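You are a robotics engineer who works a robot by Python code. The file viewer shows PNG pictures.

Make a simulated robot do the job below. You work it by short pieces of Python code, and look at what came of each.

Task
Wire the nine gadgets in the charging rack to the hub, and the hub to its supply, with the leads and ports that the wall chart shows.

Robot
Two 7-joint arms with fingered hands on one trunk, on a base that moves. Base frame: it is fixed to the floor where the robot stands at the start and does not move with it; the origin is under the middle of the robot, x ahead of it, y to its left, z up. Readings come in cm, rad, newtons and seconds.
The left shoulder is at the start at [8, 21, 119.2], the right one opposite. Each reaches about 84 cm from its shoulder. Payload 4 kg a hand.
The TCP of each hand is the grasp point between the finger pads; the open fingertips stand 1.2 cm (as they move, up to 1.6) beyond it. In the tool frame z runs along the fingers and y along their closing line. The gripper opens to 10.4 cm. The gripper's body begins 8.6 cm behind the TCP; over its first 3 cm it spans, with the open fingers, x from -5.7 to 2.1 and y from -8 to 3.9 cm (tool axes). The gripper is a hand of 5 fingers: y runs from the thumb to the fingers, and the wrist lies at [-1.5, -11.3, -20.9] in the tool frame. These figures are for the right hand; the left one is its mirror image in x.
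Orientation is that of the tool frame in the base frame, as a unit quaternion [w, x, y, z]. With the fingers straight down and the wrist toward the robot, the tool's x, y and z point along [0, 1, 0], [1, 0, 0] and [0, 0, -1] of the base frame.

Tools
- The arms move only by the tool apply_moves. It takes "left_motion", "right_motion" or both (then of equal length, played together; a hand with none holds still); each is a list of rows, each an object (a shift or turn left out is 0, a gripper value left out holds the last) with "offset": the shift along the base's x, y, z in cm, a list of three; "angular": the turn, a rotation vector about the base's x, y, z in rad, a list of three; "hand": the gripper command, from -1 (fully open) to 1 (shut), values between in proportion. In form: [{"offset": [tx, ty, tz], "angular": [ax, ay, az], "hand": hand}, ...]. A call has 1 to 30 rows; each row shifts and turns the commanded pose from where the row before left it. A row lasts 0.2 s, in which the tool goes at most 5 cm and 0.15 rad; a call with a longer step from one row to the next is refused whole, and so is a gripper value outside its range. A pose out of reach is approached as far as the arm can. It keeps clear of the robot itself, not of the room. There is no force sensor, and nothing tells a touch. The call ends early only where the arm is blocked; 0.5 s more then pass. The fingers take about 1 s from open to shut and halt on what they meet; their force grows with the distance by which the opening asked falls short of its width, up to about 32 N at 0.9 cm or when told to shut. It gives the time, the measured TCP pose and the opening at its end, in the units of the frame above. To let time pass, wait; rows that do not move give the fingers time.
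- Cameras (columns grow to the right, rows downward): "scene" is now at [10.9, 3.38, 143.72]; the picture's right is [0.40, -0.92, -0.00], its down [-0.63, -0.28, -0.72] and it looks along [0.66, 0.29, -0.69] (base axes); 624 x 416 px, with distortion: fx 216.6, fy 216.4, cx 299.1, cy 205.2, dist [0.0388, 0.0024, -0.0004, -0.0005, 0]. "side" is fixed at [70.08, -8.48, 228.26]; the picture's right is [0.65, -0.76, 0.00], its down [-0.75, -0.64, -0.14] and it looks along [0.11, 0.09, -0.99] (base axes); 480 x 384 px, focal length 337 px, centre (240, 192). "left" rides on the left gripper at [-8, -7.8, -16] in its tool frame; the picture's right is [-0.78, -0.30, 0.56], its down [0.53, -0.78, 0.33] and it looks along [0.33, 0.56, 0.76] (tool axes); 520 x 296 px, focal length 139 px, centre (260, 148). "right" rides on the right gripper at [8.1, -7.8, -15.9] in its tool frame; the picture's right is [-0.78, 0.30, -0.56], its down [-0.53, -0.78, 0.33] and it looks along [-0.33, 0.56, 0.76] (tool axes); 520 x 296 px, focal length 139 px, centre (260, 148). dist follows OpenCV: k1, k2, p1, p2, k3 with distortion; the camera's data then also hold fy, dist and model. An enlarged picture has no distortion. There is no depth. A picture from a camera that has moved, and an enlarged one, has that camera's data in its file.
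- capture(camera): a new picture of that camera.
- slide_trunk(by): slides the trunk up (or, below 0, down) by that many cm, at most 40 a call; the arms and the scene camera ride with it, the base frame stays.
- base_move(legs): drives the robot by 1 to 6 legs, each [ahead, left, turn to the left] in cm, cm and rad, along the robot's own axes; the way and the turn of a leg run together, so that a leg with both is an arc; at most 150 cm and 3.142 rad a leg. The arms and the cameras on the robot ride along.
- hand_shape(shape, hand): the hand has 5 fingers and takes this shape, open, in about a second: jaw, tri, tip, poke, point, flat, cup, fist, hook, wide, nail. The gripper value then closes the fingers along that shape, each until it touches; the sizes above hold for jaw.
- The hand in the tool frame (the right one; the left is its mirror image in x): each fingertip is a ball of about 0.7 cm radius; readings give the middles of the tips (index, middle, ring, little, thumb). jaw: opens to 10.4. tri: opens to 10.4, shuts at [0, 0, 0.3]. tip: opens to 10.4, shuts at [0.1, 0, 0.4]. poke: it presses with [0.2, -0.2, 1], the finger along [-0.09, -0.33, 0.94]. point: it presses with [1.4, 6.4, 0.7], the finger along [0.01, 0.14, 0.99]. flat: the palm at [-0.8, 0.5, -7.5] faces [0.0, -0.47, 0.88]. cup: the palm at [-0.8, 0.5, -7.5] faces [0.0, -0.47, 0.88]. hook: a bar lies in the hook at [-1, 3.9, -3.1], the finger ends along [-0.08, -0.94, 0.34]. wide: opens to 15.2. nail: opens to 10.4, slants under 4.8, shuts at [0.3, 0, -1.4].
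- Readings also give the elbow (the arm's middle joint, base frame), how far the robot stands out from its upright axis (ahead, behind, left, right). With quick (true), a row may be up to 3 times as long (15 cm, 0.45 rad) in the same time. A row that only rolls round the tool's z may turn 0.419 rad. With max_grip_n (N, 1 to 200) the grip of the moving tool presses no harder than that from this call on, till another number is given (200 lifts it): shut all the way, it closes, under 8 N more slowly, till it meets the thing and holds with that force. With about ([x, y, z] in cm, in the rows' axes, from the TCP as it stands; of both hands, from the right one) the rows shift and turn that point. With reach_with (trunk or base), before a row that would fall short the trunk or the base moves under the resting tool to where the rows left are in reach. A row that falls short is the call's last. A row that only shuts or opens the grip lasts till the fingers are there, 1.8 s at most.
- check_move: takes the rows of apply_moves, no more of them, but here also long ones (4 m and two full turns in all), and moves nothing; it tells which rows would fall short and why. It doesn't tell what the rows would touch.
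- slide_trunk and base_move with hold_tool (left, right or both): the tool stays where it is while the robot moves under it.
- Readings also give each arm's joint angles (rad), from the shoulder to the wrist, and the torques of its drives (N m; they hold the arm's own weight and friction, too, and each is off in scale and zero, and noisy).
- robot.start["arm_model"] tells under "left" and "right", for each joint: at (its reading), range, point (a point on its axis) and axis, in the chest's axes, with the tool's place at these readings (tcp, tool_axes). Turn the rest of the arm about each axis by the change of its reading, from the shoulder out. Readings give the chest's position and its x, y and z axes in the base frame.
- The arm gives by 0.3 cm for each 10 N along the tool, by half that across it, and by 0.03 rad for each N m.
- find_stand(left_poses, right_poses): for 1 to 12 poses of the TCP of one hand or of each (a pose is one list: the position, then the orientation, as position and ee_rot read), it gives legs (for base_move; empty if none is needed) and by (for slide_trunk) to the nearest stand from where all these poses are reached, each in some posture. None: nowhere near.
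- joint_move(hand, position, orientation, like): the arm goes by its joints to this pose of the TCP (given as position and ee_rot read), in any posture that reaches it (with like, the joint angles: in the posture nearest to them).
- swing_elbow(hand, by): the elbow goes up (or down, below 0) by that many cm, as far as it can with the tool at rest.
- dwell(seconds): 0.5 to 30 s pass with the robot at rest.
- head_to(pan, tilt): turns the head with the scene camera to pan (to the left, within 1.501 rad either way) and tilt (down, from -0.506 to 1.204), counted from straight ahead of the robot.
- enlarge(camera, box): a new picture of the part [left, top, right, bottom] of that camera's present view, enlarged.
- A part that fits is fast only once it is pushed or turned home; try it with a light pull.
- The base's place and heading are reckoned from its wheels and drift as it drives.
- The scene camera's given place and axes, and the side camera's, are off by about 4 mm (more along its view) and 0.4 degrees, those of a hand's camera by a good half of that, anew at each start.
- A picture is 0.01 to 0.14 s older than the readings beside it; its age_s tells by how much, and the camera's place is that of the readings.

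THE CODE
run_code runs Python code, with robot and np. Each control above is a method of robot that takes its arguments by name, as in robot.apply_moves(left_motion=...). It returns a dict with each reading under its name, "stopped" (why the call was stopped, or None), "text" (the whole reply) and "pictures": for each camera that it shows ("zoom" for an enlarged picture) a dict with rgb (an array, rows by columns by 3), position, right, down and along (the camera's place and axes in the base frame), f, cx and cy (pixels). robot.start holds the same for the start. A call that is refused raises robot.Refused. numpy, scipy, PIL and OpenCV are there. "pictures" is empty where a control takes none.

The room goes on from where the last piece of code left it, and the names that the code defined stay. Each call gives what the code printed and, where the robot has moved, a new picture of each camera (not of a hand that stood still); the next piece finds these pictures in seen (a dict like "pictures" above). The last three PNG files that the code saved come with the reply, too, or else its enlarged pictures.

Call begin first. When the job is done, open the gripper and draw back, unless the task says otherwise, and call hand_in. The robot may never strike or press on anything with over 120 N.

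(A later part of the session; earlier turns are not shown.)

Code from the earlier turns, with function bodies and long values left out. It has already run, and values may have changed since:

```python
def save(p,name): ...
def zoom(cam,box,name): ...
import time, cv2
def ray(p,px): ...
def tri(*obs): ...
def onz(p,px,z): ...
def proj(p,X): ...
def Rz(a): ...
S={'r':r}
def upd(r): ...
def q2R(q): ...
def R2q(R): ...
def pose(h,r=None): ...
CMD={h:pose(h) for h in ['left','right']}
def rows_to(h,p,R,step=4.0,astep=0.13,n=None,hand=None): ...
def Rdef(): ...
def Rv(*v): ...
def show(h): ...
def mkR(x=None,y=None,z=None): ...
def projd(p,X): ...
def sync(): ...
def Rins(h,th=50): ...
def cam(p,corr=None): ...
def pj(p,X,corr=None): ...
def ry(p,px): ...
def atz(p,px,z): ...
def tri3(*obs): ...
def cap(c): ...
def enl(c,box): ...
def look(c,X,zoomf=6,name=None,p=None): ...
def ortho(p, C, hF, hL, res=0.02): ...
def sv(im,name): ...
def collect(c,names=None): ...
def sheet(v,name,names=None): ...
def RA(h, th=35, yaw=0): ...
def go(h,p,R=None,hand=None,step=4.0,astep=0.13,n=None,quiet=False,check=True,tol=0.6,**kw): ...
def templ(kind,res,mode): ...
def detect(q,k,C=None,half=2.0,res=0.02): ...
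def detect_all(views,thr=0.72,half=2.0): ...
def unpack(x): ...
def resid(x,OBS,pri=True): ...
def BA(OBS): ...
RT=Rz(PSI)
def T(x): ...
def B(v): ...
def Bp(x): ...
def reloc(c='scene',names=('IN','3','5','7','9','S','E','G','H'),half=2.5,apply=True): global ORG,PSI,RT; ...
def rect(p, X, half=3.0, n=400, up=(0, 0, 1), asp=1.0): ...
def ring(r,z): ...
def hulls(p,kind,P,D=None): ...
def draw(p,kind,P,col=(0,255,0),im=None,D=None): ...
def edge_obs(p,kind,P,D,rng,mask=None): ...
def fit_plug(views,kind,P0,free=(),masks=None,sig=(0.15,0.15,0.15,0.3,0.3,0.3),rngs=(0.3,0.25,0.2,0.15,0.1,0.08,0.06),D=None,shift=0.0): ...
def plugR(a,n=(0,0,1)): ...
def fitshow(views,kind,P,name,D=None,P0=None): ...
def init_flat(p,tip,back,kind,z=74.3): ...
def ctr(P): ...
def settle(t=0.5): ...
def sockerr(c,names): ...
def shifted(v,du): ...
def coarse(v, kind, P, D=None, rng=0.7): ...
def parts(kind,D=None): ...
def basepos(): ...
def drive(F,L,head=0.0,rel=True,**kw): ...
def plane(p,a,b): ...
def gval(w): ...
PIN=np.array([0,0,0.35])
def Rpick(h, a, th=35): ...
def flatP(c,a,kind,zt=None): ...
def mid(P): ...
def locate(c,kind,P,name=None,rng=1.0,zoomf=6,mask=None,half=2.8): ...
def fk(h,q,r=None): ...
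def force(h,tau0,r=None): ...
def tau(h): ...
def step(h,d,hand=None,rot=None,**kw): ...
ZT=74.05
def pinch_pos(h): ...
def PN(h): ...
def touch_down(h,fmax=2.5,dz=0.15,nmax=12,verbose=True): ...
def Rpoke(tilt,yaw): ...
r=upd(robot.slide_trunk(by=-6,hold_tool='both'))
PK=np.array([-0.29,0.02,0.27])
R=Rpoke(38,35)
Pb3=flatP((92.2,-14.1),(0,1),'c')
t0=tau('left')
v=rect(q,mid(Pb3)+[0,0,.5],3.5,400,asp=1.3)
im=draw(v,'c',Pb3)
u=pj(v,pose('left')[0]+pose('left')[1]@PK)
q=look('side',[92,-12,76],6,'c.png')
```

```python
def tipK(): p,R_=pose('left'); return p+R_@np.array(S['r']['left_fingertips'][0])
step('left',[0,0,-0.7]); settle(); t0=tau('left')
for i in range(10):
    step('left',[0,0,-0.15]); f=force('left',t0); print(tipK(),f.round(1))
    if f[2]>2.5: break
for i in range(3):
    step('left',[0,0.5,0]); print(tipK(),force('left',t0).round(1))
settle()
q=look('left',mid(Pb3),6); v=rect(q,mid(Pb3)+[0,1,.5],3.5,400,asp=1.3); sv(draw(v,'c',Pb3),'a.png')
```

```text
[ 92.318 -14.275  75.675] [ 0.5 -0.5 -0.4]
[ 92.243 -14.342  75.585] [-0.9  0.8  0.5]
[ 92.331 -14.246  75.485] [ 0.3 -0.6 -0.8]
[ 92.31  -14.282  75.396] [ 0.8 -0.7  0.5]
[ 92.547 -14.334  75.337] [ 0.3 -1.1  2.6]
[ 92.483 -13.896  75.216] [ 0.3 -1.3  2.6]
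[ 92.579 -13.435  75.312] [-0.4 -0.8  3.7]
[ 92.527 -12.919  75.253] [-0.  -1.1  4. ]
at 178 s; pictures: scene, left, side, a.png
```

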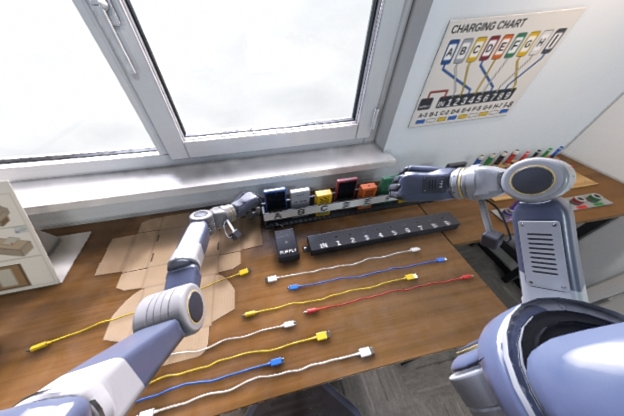

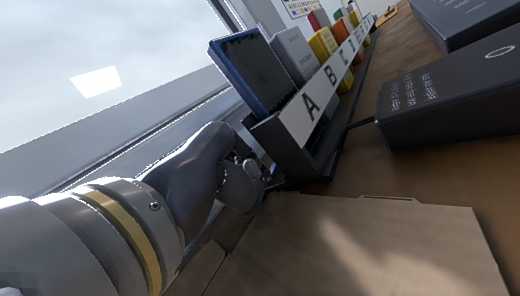

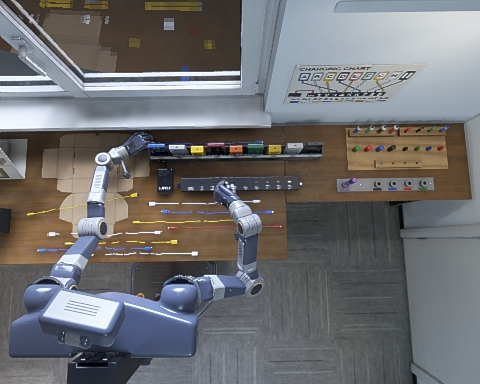

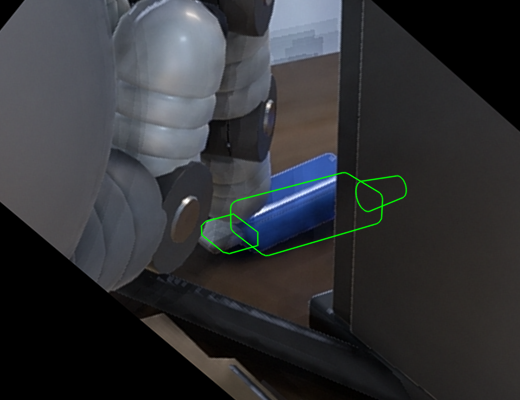

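```python
step('left',[0,0,1.6],n=3)
go('left',np.array([92,-4,78.0])-R@PK,R,step=2); settle()
Pb3=locate('left','c',Pb3,'a.png',rng=0.6)
go('left',np.array([82,2,86.0])-R@PK,R)
r=upd(robot.hand_shape(shape='point',hand='left')); settle(1.0); print(S['r']['left_fingertips'])
PK=np.array(S['r']['left_fingertips'][0]); R=Rpoke(18,35)
go('left',np.array([84,-3,82.0])-R@PK,R); settle()
X=tipK()
q=look('scene',X+[0,5,3],3.5,'b.png'); q=look('side',X+[0,5,3],6,'c.png')
```

```text
left p [92.093 -3.681 78.26 ] err [-0.04   0.003  0.06 ] rot err deg [-0.026 -0.015 -0.101] open 0.02 q [ 0.091  0.846  0.159  0.525  1.262 -1.084 -1.67 ]
plug mid [ 92.284 -13.844  74.375] dir deg 92.3 [(105, 0.013, 0.91)]
left p [82.16   2.259 86.41 ] err [ 0.027 -0.057  0.21 ] rot err deg [ 0.092  0.123 -0.022] open 0.02 q [ 0.239  0.545  0.103  1.286  1.185 -1.372 -1.244]
[[-1.37, 6.21, 0.03], [0.92, -0.72, -5.73], [2.56, -1.06, -6.23], [3.67, -1.05, -6.67], [-1.76, 3.05, -2.7]]
left p [81.939  2.653 80.25 ] err [0.21  0.022 0.14 ] rot err deg [ 0.004 -0.127 -0.202] open 0.02 q [ 0.229  0.592 -0.021  1.236  0.878 -1.391 -1.119]
at 187 s; pictures: scene, left, side, a.png, b.png, c.png
```

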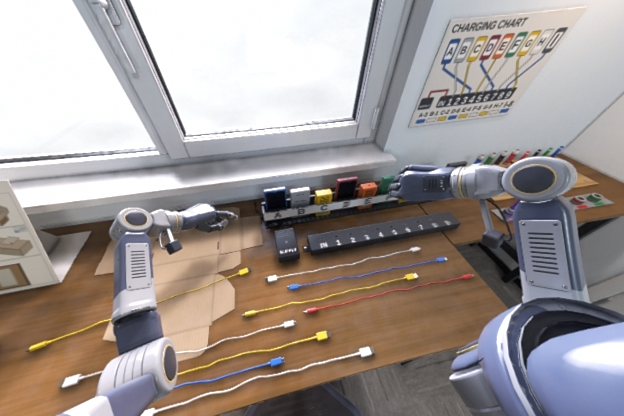

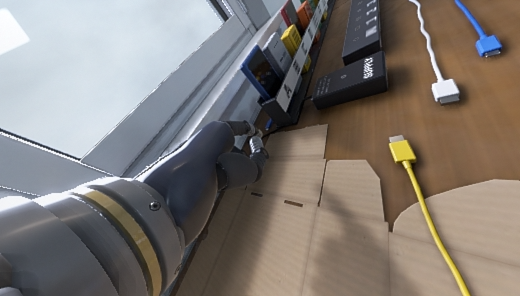

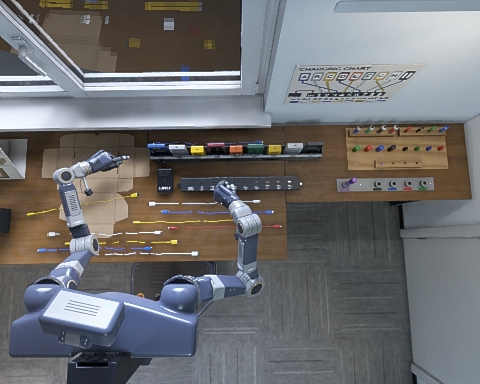

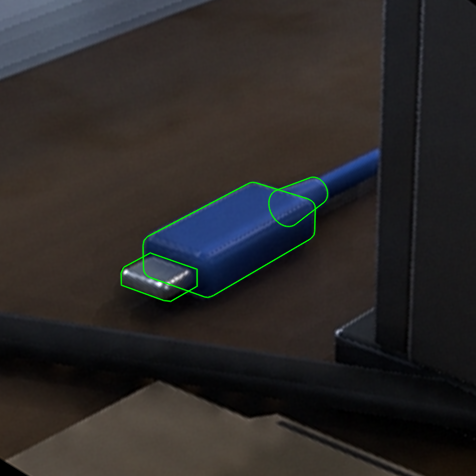

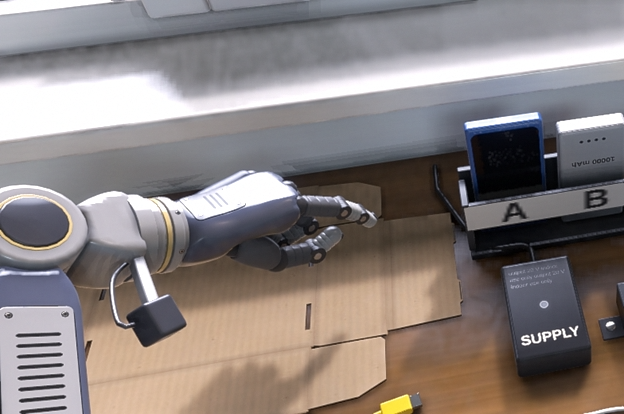

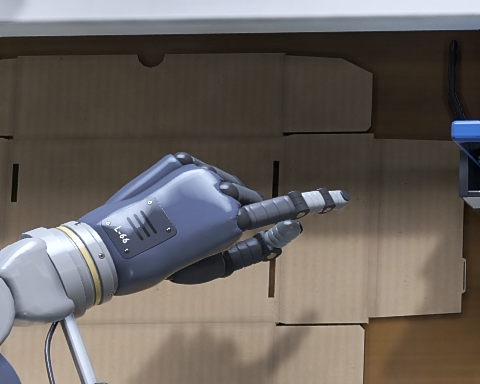

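```python
go('left',np.array([92,-4,78.0])-R@PK,R,step=2)
go('left',np.array([92.2,-9,76.8])-R@PK,R,step=1.5); t0=tau('left')
go('left',np.array([92.2,-14.3,76.2])-R@PK,R,step=1.0); settle(); print(force('left',t0),tipK())
step('left',[0,0,-0.4]); settle(); t0=tau('left')
for i in range(10):
    step('left',[0,0,-0.15]); f=force('left',t0); print(tipK(),f.round(1))
    if f[2]>2.0: break
settle()
q=look('left',mid(Pb3),6); v=rect(q,mid(Pb3)+[0,1,.5],3.5,400,asp=1.3); i1=draw(v,'c',Pb3)
for i in range(2):
    step('left',[0,0.5,0]); print(tipK(),force('left',t0).round(1))
settle()
q=look('left',mid(Pb3),6); v=rect(q,mid(Pb3)+[0,1,.5],3.5,400,asp=1.3); sv(np.hstack([i1,draw(v,'c',Pb3)]),'a.png')
```

```text
left p [89.784  1.532 76.18 ] err [ 0.055 -0.1    0.07 ] rot err deg [-0.102 -0.025 -0.315] open 0.02 q [ 0.168  0.853 -0.007  0.675  0.929 -1.171 -1.332]
left p [89.91  -3.438 74.89 ] err [-0.019 -0.07  -0.02 ] rot err deg [ 0.125 -0.022 -0.205] open 0.02 q [ 0.072  0.833 -0.014  0.668  0.92  -1.073 -1.29 ]
left p [89.982 -8.807 74.41 ] err [ 0.053 -0.138  0.1  ] rot err deg [ 0.125 -0.022 -0.205] open 0.02 q [-0.03   0.838 -0.023  0.642  0.906 -0.976 -1.232]
[-0.119 -0.586 -0.007] [ 92.239 -14.443  76.279]
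[ 92.281 -14.321  75.677] [-0.5  0.2 -0.6]
[ 92.208 -14.38   75.545] [-0.8  0.3  0.1]
[ 92.197 -14.367  75.417] [-0.6  0.5 -0.1]
[ 92.318 -14.269  75.316] [-0.3 -0.1 -0. ]
[ 92.235 -14.429  75.127] [-0.2 -0.2  0.9]
[ 92.281 -14.301  75.222] [-1.   0.1  2.9]
[ 92.419 -14.011  75.308] [ 0.3 -1.5  3.3]
[ 92.296 -13.599  75.318] [ 1.  -2.1  3.4]
at 199 s; pictures: scene, left, side, a.png
```

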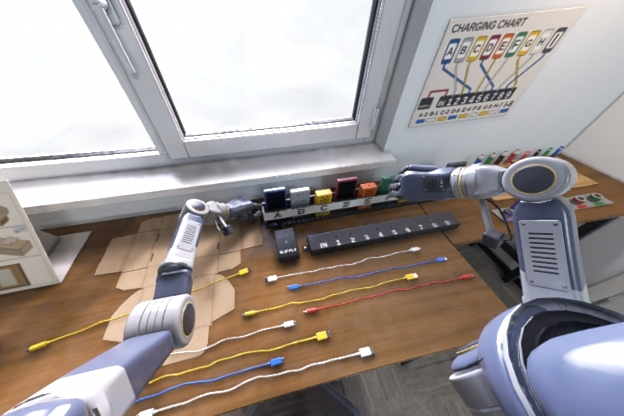

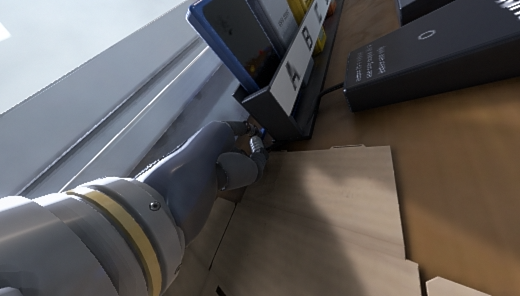

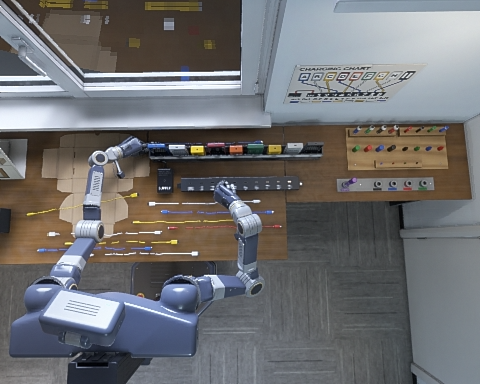

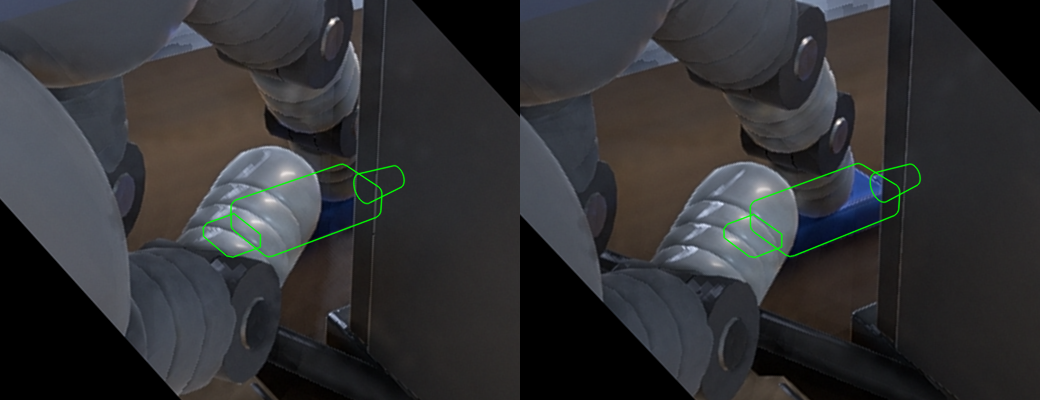

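```python
step('left',[0,0,1.6],n=3)
go('left',np.array([92,-4,78.0])-R@PK,R,step=2); settle()
Pb3=locate('left','c',Pb3,'a.png',rng=0.6)
go('left',np.array([82,2,86.0])-R@PK,R)
r=upd(robot.hand_shape(shape='tip',hand='left'))
R=Rpick('left',(0,-1),38)
go('left',np.array([82,-2,84.0])-R@PIN,R,hand=gval(1.9))
go('left',np.array([91,-4,77.5])-R@PIN,R,step=2); settle(); print(S['r']['left_fingertips'])
X=pinch_pos('left')
q=look('scene',X+[0,0,3],4.5,'b.png'); q=look('side',X+[0,0,3],6,'c.png')
```

```text
left p [89.536  1.72  76.32 ] err [-0.194  0.088  0.21 ] rot err deg [-0.013 -0.126 -0.131] open 9.61 q [ 0.168  0.846  0.005  0.689  0.92  -1.18  -1.332]
plug mid [ 92.292 -13.558  74.374] dir deg 91.4 [(106, 0.009, 0.85)]
left p [79.698  7.763 84.08 ] err [-0.031  0.131 -0.03 ] rot err deg [-0.021 -0.239 -0.117] open 9.61 q [ 0.328  0.616  0.021  1.332  0.897 -1.571 -1.112]
left p [81.907 -1.913 84.44 ] err [-0.093 -0.128  0.164] rot err deg [-0.279  0.055  0.013] open 1.88 q [ 0.03   0.536  0.098  1.445  0.564 -1.318  0.166]
left p [90.827 -3.875 77.89 ] err [-0.173 -0.09   0.114] rot err deg [-0.087 -0.02  -0.024] open 1.94 q [ 0.     0.763  0.096  0.859  0.614 -0.993 -0.021]
[[0.02, 1.56, 0.37], [0.81, -0.43, -4.7], [2.45, -0.7, -5.48], [3.78, -0.74, -6.17], [-0.01, -1.76, 0.33]]
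at 209 s; pictures: scene, left, side, a.png, b.png, c.png
```

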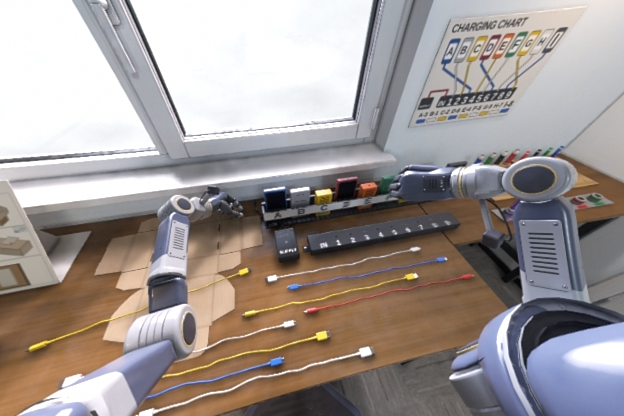

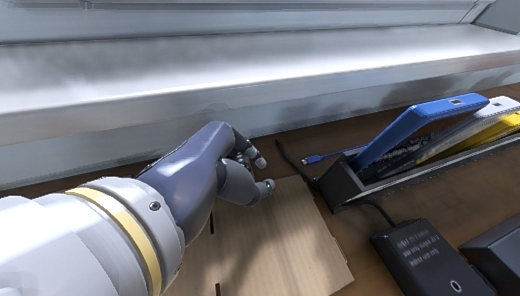

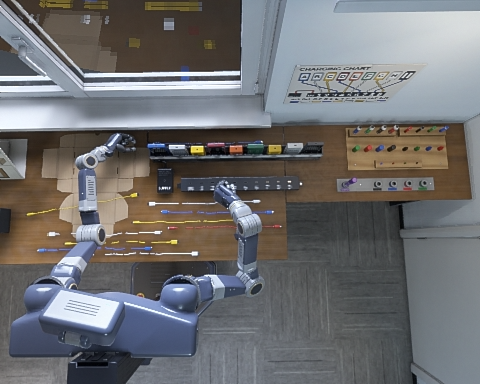

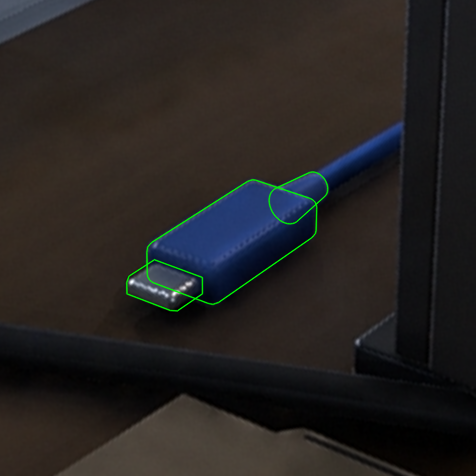

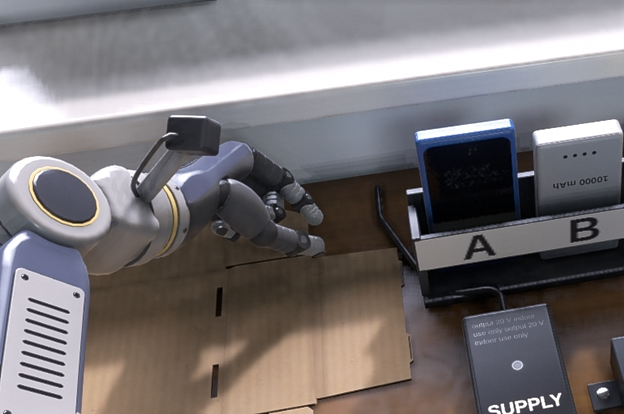

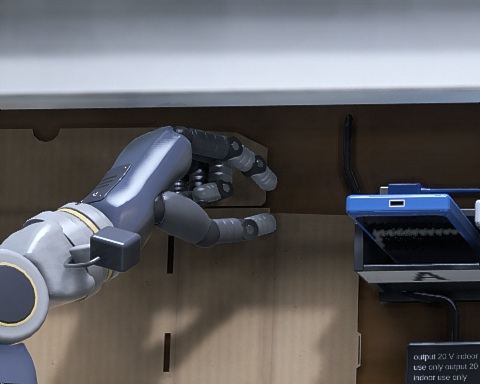

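```python
Pb3=locate('left','c',Pb3,'a.png',rng=0.6)
c=mid(Pb3)
go('left',np.array([91.5,-5,76.3])-R@PIN,R,step=1.5)
go('left',np.array([92.35,-8,76.1])-R@PIN,R,step=1.0); settle(); t0=tau('left')
for Lx in [-10,-11.5,c[1]+0.5]:
    go('left',np.array([c[0]+0.15,Lx,76.0])-R@PIN,R,step=1.0,quiet=True); print(pinch_pos('left'),force('left',t0).round(1))
t0=touch_down('left',fmax=2.0)
settle()
q=look('left',c,6); v=rect(q,c+[0,0,.5],3.5,400,asp=1.3); sv(draw(v,'c',Pb3),'b.png'); q=look('side',c+[0,0,3],6,'c.png')
```

```text
plug mid [ 92.444 -13.907  74.374] dir deg 90.9 [(135, 0.007, 0.92)]
left p [91.518 -4.837 76.63 ] err [ 0.018 -0.053  0.054] rot err deg [-0.044 -0.119  0.01 ] open 1.94 q [-0.017  0.784  0.096  0.784  0.623 -0.937 -0.044]
left p [92.323 -7.89  76.35 ] err [-0.027 -0.105 -0.026] rot err deg [ 0.07  -0.11  -0.104] open 1.94 q [-0.072  0.82   0.087  0.714  0.604 -0.873 -0.005]
[92.409 -9.863 76.111] [-0.2 -0.5 -0.1]
[ 92.301 -11.545  76.191] [-0.5 -0.2 -0.6]
[ 92.409 -13.465  76.071] [-0.7 -0.4 -0.2]
  pinch [ 92.346 -13.475  75.991] lag 0.08 f [-0.3 -0.1 -0.2]
  pinch [ 92.263 -13.358  75.721] lag -0.04 f [ 1.1 -1.  -1. ]
  pinch [ 92.334 -13.383  75.541] lag -0.07 f [-0.5  0.2  0. ]
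  pinch [ 92.461 -13.378  75.591] lag 0.13 f [ 0.5 -0.7 -0.5]
  pinch [ 92.458 -13.307  75.311] lag 0.0 f [ 0.  -0.6 -0.7]
  pinch [ 92.412 -13.373  75.241] lag 0.08 f [-0.4  0.1 -0.1]
  pinch [ 92.483 -13.37   75.031] lag 0.02 f [ 0.6 -0.3 -1.1]
  pinch [ 92.537 -13.385  75.017] lag 0.14 f [-0.2  0.4  1. ]
  pinch [ 92.393 -13.367  75.055] lag 0.3 f [ 1.3 -1.2  2. ]
at 219 s; pictures: scene, left, side, a.png, b.png, c.png
```

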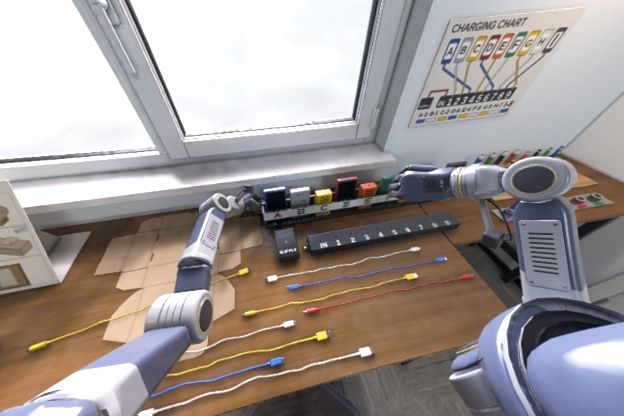

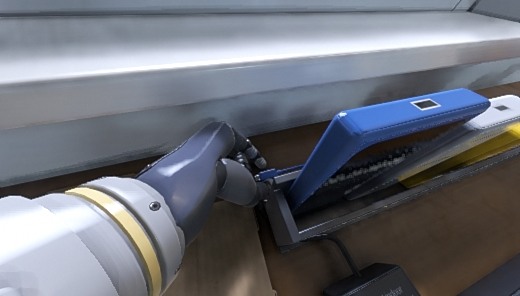

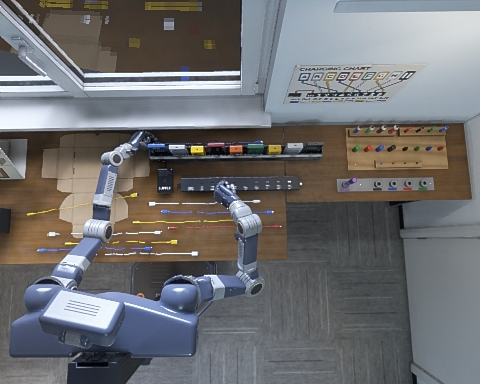

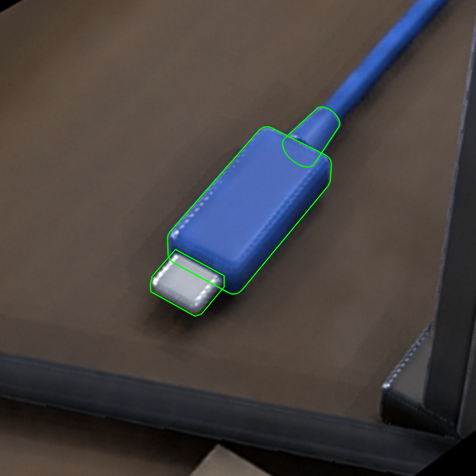

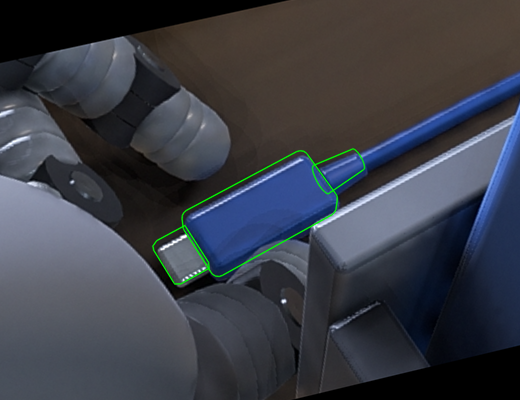

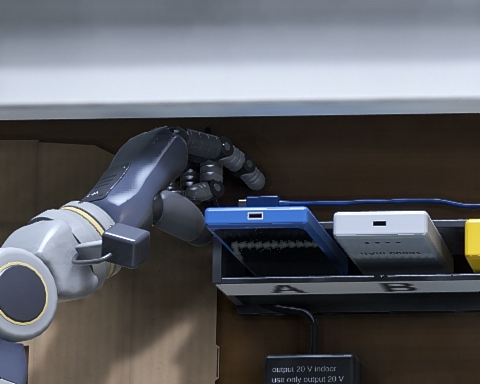

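```python
step('left',[0,0,0],hand=1.0,max_grip_n=4); settle(); print(S['r']['left_opening'],pinch_pos('left'),force('left',t0))
ims=[]
for i in range(4):
    step('left',[0,0.5,0]); print(S['r']['left_opening'],pinch_pos('left'),force('left',t0).round(1))
    if i%2==1:
        q=look('left',c+[0,1,0],6); v=rect(q,c+[0,1,.5],3.5,400,asp=1.3); ims.append(draw(v,'c',Pb3))
sv(np.hstack(ims),'a.png')
```

```text
0.79 [ 92.284 -13.399  75.081] [-0.839 -0.097  3.349]
0.79 [ 92.624 -13.125  75.055] [ 0.4 -2.2  3.2]
0.79 [ 92.548 -12.647  75.075] [ 0.9 -2.1  3.4]
0.79 [ 92.582 -12.107  75.005] [ 1.3 -2.   2.4]
0.79 [ 92.602 -11.569  74.985] [ 0.4 -1.4  3.9]
at 223 s; pictures: scene, left, side, a.png
```

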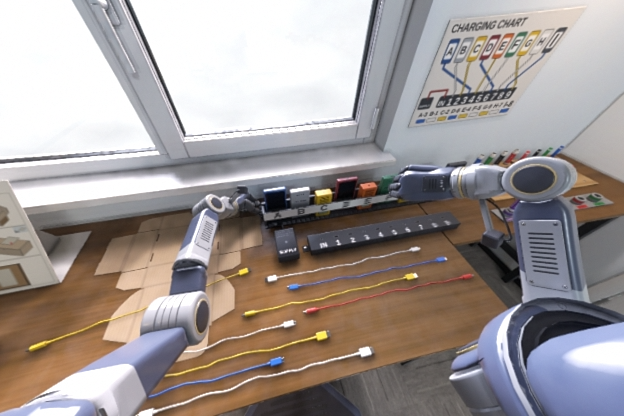

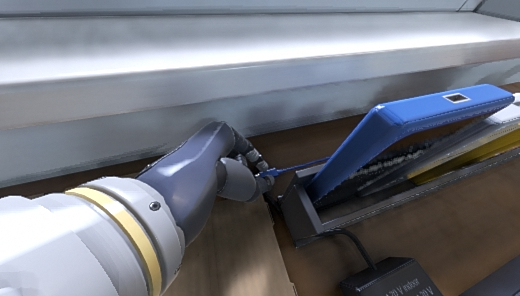

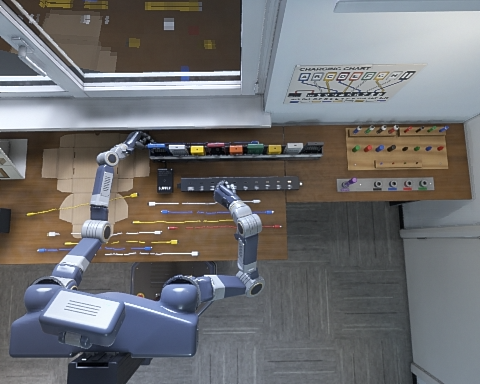

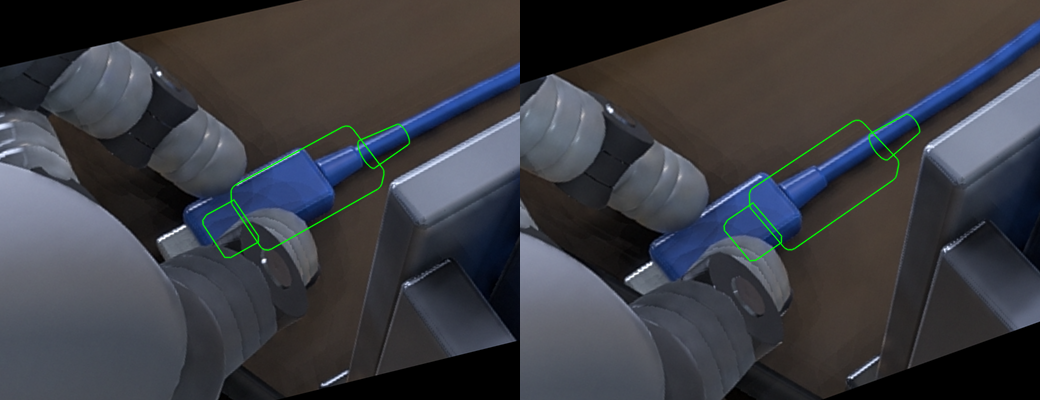

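```python
ims=[]
for i in range(8):
    step('left',[0.12,0.5,0]); f=force('left',t0); print(S['r']['left_opening'],pinch_pos('left'),f.round(1))
    if i in(2,7) or np.linalg.norm(f[:2])>4.5:
        X=pinch_pos('left'); q=look('left',X,5); v=rect(q,X,3.5,400,asp=1.3); ims.append(v['rgb'])
    if np.linalg.norm(f[:2])>4.5: break
sv(np.hstack(ims),'a.png'); q=look('side',c+[0,3,3],6,'c.png')
```

```text
0.79 [ 92.542 -11.183  75.054] [-0.1 -2.1  3.2]
0.75 [ 92.594 -10.701  74.965] [ 0.8 -1.7  3.4]
0.75 [ 92.836 -10.217  75.096] [ 0.7 -2.5  4.7]
0.79 [92.947 -9.653 75.005] [ 0.5 -1.8  4.9]
0.79 [93.044 -9.239 75.066] [ 0.9 -2.1  4.8]
0.79 [93.1   -8.694 74.975] [ 0.8 -2.8  4.8]
0.79 [93.33  -8.268 75.016] [ 1.6 -3.4  4.3]
0.79 [93.525 -7.496 75.056] [ 1.6 -2.7  4.1]
at 228 s; pictures: scene, left, side, a.png, c.png
```

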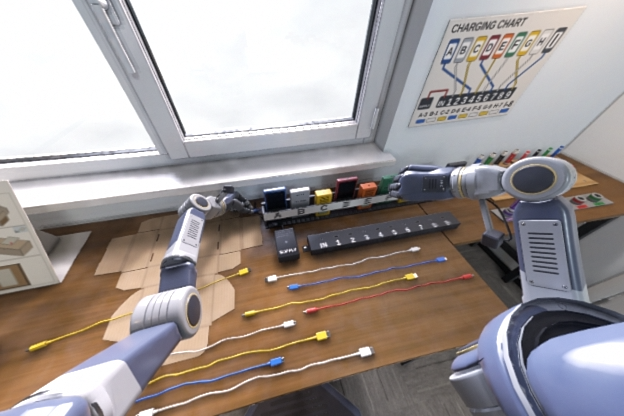

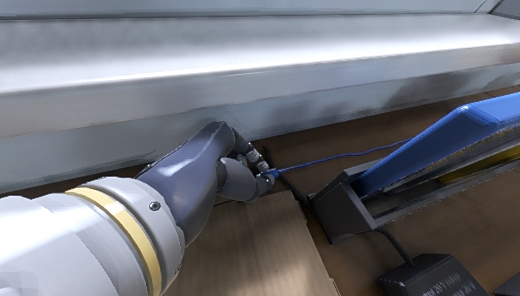

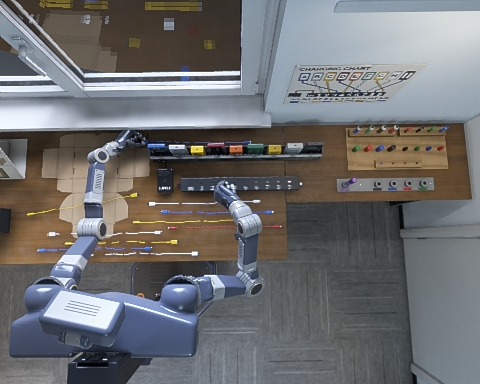

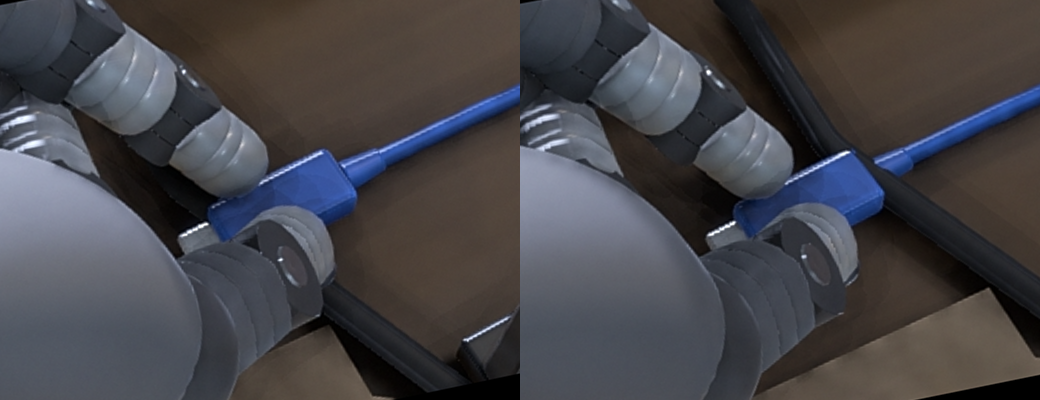

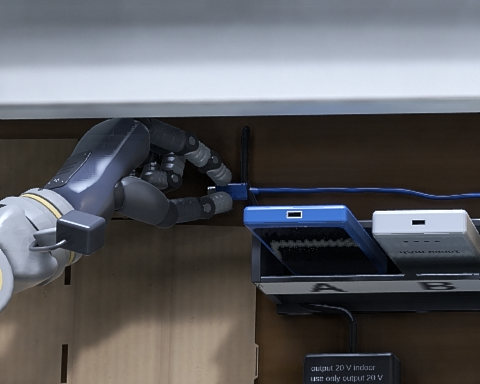

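```python
step('left',[-0.35,0.3,0]); step('left',[-0.35,0.3,0]); step('left',[0,0,0],hand=gval(1.9)); settle(); X=pinch_pos('left'); print(X)
step('left',[0,0,1.3],n=2); step('left',[-5,3,0.5],n=3); step('left',[-2,0,5],n=2)
upd(robot.hand_shape(shape='nail',hand='left'))
R=Rpick('left',(0,-1),22)
go('left',np.array([88,-2,78])-R@PN('left'),R,hand=gval(2.3)); settle()
Pb3=locate('left','c',flatP(X+[0,-0.5,0],(0,1),'c'),'a.png',rng=0.8)
```

```text
[92.663 -6.861 75.037]
left p [88.056 -2.41  76.7  ] err [ 0.056 -0.071  0.127] rot err deg [ 0.11  -0.095 -0.328] open 3.98 q [-0.031  0.672  0.     1.075  0.312 -1.072  0.119]
plug mid [92.767 -7.342 74.375] dir deg 90.2 [(140, 0.01, 0.96)]
at 236 s; pictures: scene, left, side, a.png
```

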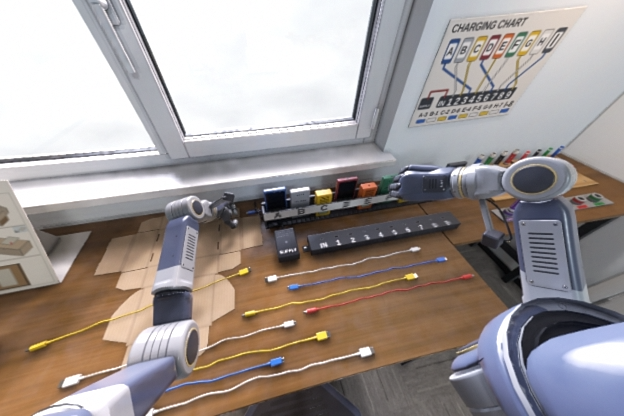

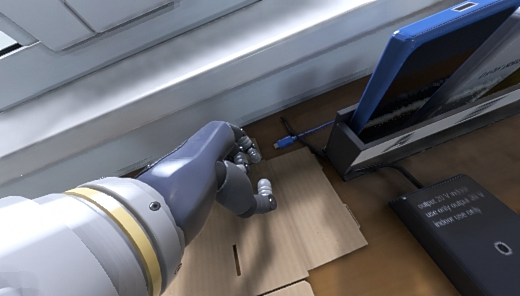

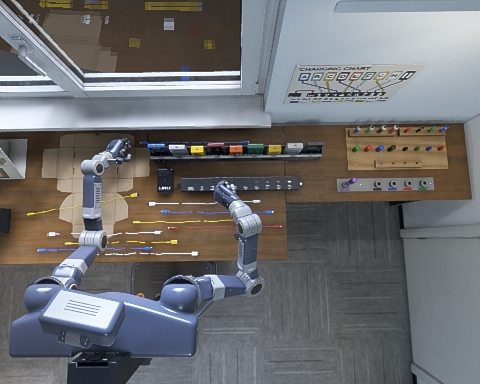

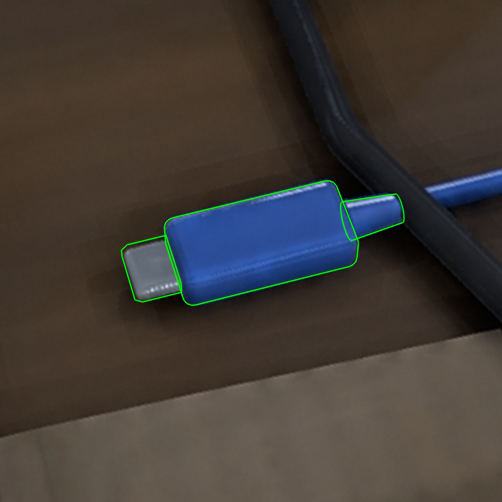

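```python
c=mid(Pb3); c[2]=ZT+0.8; R=Rpick('left',(0,-1),17)
go('left',np.array([89.5,c[1],76.0])-R@PN('left'),R,step=2); settle(); t0=tau('left')
go('left',c+[0.1,0,1.0]-R@PN('left'),R,step=1); print(force('left',t0).round(1))
step('left',[0,0,-0.4])
t0=touch_down('left',fmax=2.5)
step('left',[0,0,0],hand=1.0,max_grip_n=5); settle(); print(S['r']['left_opening'],pinch_pos('left'))
step('left',[0,0,1.2],n=2); settle(); print(S['r']['left_opening'],pinch_pos('left'))
X=pinch_pos('left'); q=look('left',X,6); save(rect(q,X,3,400,asp=1.3),'a.png')
```

```text
left p [89.337 -7.736 74.78 ] err [-0.163 -0.181  0.231] rot err deg [ 0.004 -0.219 -0.304] open 2.4 q [-0.148  0.744 -0.054  0.916  0.168 -0.962  0.267]
left p [92.972 -7.672 74.44 ] err [ 0.105 -0.117  0.041] rot err deg [0.059 0.022 0.283] open 2.4 q [-0.143  0.881 -0.045  0.679  0.187 -0.869  0.234]
[-0.2 -0.6 -0.9]
  pinch [92.797 -7.503 75.415] lag 0.0 f [-0.9  0.6  0.6]
  pinch [92.881 -7.569 75.215] lag -0.05 f [-0.3  0.1 -0.1]
  pinch [92.769 -7.425 75.085] lag -0.03 f [-0.7  0.   0.7]
  pinch [92.804 -7.416 74.955] lag -0.01 f [0.3 0.7 2.1]
  pinch [92.91  -7.415 74.882] lag 0.11 f [-2.6  0.9  5.5]
0.81 [92.636 -7.539 74.771]
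0.74 [92.649 -7.38  75.786]
at 246 s; pictures: scene, left, side, a.png
```

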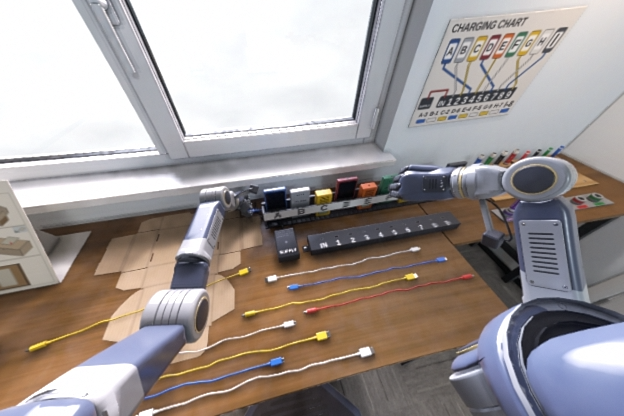

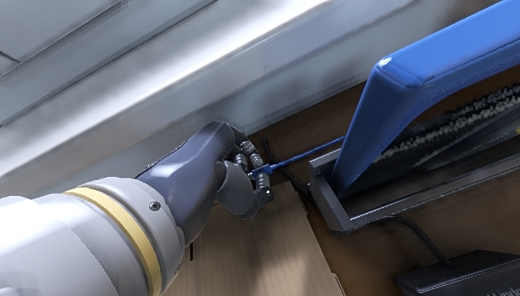

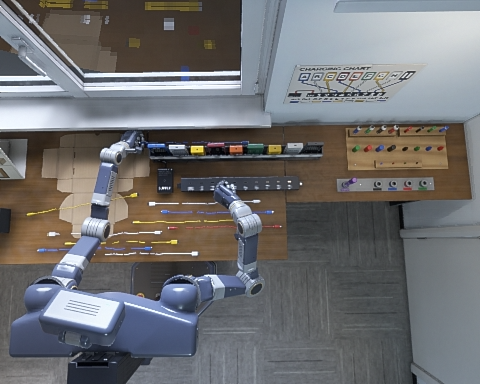

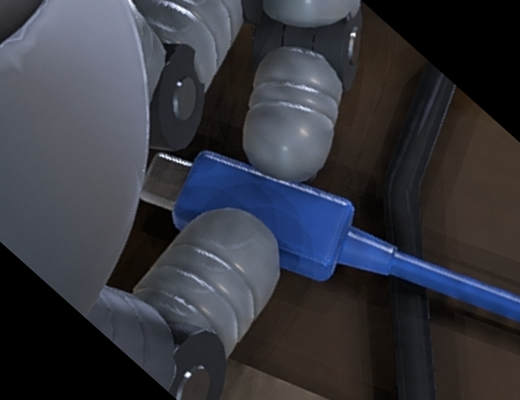

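```python
step('left',[0,0,0],hand=1.0,max_grip_n=12)
go('left',np.array([90,-2,76.2])-R@PN('left'),R,step=1.5)
R=Rv(0,0,15)@R
for X in [(87,6,78),(83,15,78),(79,23,78)]:
    go('left',np.array(X)-R@PN('left'),R,step=2.0); print(S['r']['left_opening'])
q=look('side',[88,-10,75],3,'a.png')
```

```text
left p [89.945 -2.219 74.93 ] err [-0.055 -0.006  0.181] rot err deg [-0.054 -0.046  0.141] open 0.66 q [-0.047  0.733 -0.026  0.937  0.234 -0.995  0.134]
left p [86.976  5.804 76.74 ] err [-0.079  0.01   0.191] rot err deg [ 0.071 -0.122 -0.027] open 0.66 q [ 0.051  0.59  -0.014  1.222  0.099 -1.112  0.328]
0.66
left p [83.026 14.785 76.61 ] err [-0.029 -0.008  0.061] rot err deg [ 0.235 -0.175 -0.124] open 0.66 q [ 0.23   0.501  0.052  1.353  0.232 -1.194  0.079]
0.66
left p [78.882 22.803 76.51 ] err [-0.173  0.01  -0.039] rot err deg [ 0.235 -0.175 -0.124] open 0.66 q [ 0.401  0.471  0.122  1.396  0.346 -1.281 -0.152]
0.66
at 253 s; pictures: scene, left, side, a.png
```

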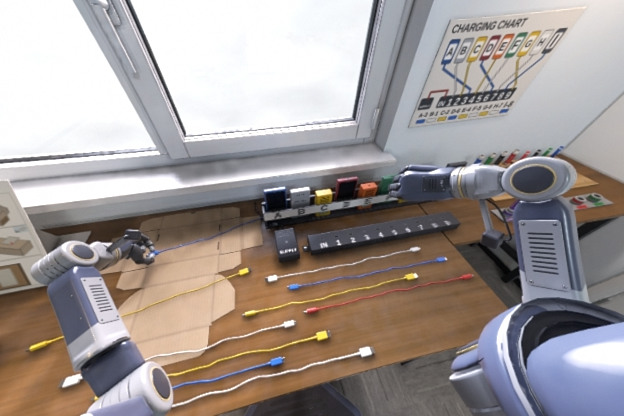

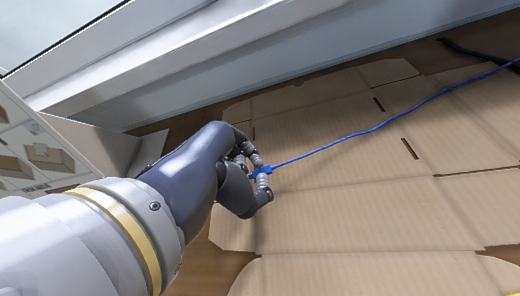

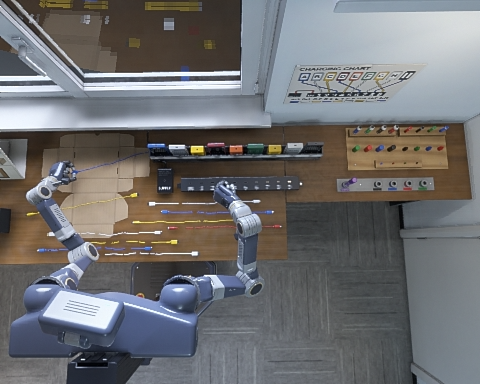

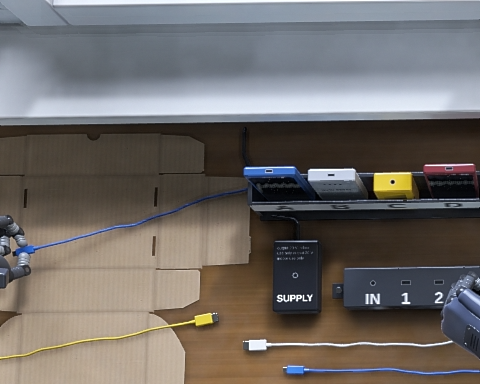

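```python
for X in [(76,27,81),(73.5,30,85),(71,31.5,89),(68,32.5,93)]:
    go('left',np.array(X)-R@PN('left'),R,step=1.5,quiet=True); print(S['r']['left_opening'],force('left',tau('left')*0).round(1))
q=look('side',[82,0,75],3,'a.png')
```

```text
0.63 [  4.4  -2.3 -21.4]
0.64 [  4.8  -1.9 -21.4]
0.59 [  5.9  -2.3 -23.4]
0.59 [  6.5  -1.9 -24.5]
at 259 s; pictures: scene, left, side, a.png
```

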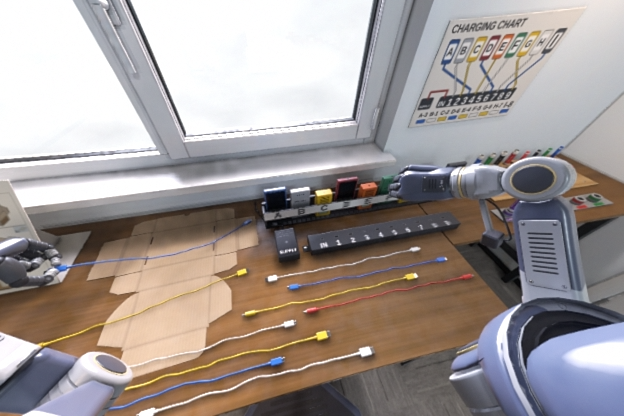

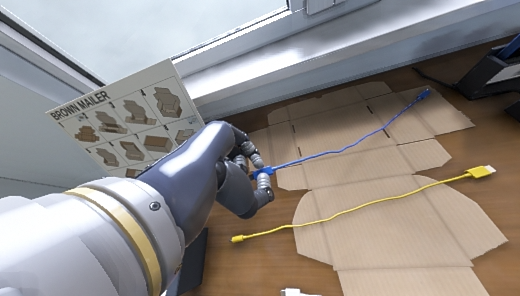

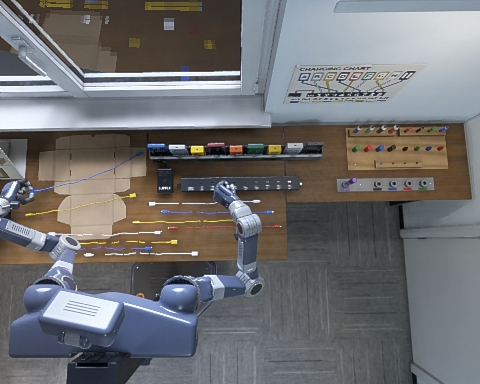

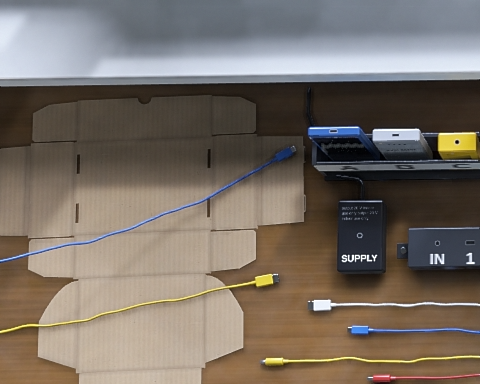

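```python
go('left',np.array([68.5,35,84])-R@PN('left'),R,step=2)
go('left',np.array([69,36.5,76.0])-R@PN('left'),R,step=2)
go('left',np.array([69,36.5,75.1])-R@PN('left'),R,step=1)
step('left',[0,0,0],hand=gval(2.4)); settle()
step('left',[0,0,5],n=3)
go('left',[60,15,95],Rv(0,0,-10)@Rdef())
q=look('side',[75,12,75],3,'a.png')
```

```text
left p [68.517 34.798 82.5  ] err [-0.039  0.004 -0.049] rot err deg [ 0.139 -0.234 -0.119] open 0.59 q [ 0.714  0.546  0.248  1.518  0.469 -1.649 -0.442]
left p [69.029 36.269 74.59 ] err [-0.026 -0.024  0.041] rot err deg [ 0.071 -0.122 -0.027] open 0.53 q [ 0.73   0.489  0.262  1.312  0.492 -1.435 -0.588]
left p [69.135 36.458 73.68 ] err [0.079 0.164 0.031] rot err deg [ 0.171 -0.101 -0.281] open 0.53 q [ 0.73   0.48   0.264  1.295  0.496 -1.414 -0.602]
left p [60.079 15.039 94.97 ] err [ 0.079  0.039 -0.03 ] rot err deg [0.109 0.037 0.123] open 2.43 q [ 1.094  0.693 -0.684  2.29   0.838 -2.009  0.133]
at 268 s; pictures: scene, left, side, a.png
```

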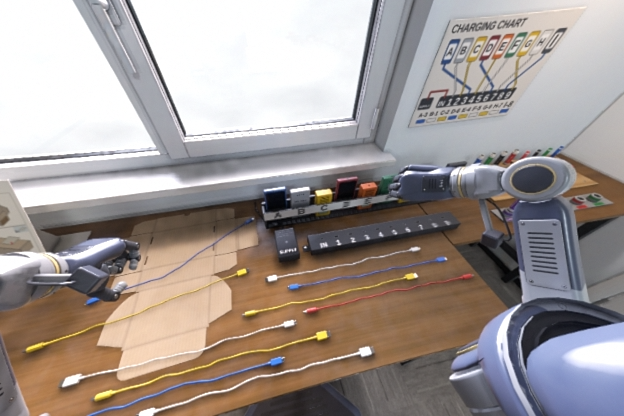

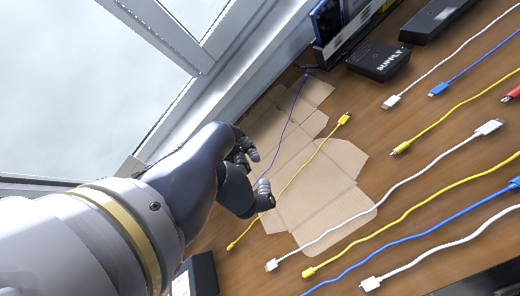

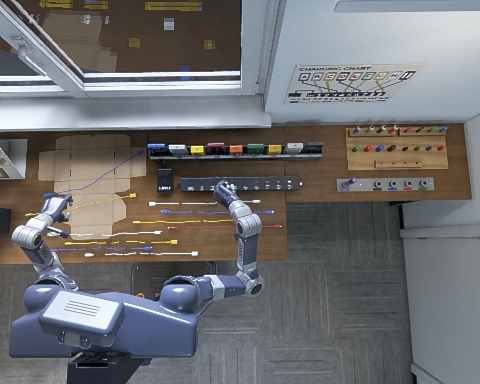

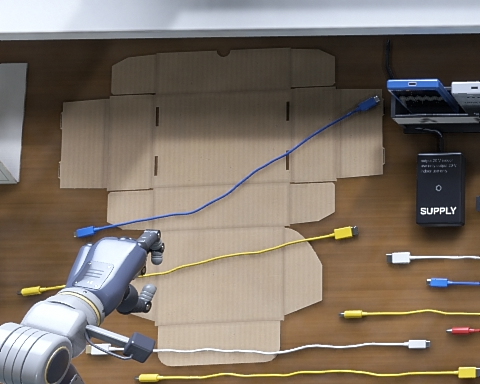

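```python
def jmove(h,p,R,like=None):
    kw={} if like is None else {'like':[float(x) for x in like]}
    r=upd(robot.joint_move(hand=h,position=[float(x) for x in Bp(p)],orientation=R2q(RT@R),**kw)); CMD[h]=(np.array(p,float),R); show(h); return r
upd(robot.slide_trunk(by=6)); sync()
drive(11,-14,rel=False)
jmove('left',[48,12,96],Rdef(),like=[0.06,0.35,0.06,2.2,0.06,-1.9,-0.08])
jmove('right',[50,-38,96],Rdef(),like=[-0.06,0.35,-0.03,2.2,-0.06,-1.9,0.08])
upd(robot.hand_shape(shape='nail',hand='right')); step('right',[0,0,0],hand=gval(2.7))
upd(robot.head_to(pan=-0.2,tilt=0.8)); settle(); reloc()
for a_ in [(0,-1)]:
    R=Rpick('right',a_,25)
    for c_ in [(56,-52,74.9),(46,-22,74.9)]:
        print(robot.find_stand(right_poses=[[float(x) for x in Bp(np.array(c_)-R@PN('right'))]+R2q(RT@R)])['text'])
```

```text
base (array([ 11.102, -13.633]), np.float64(-0.01633094249428091))
left p [48.056 11.919 96.07 ] err [ 0.056 -0.081  0.07 ] rot err deg [0.059 0.151 0.219] open 2.43 q [ 0.489  0.255 -0.131  2.391  0.257 -2.011 -0.148]
right p [ 50.065 -38.182  96.12 ] err [ 0.065 -0.182  0.12 ] rot err deg [ 0.151 -0.059  0.068] open 1.72 q [ 0.18   0.307  0.052  2.32   0.15  -1.99  -0.147]
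reloc n 6 deg 0.012 shift [-0.034  0.016] res 0.015
legs: [[7.5, 0.0, 0.0]]
by: -10.0
legs: []
by: -10.0
at 281 s; pictures: scene, right, left, side, 942_zoom.png, 943_zoom.png, 944_zoom.png
```

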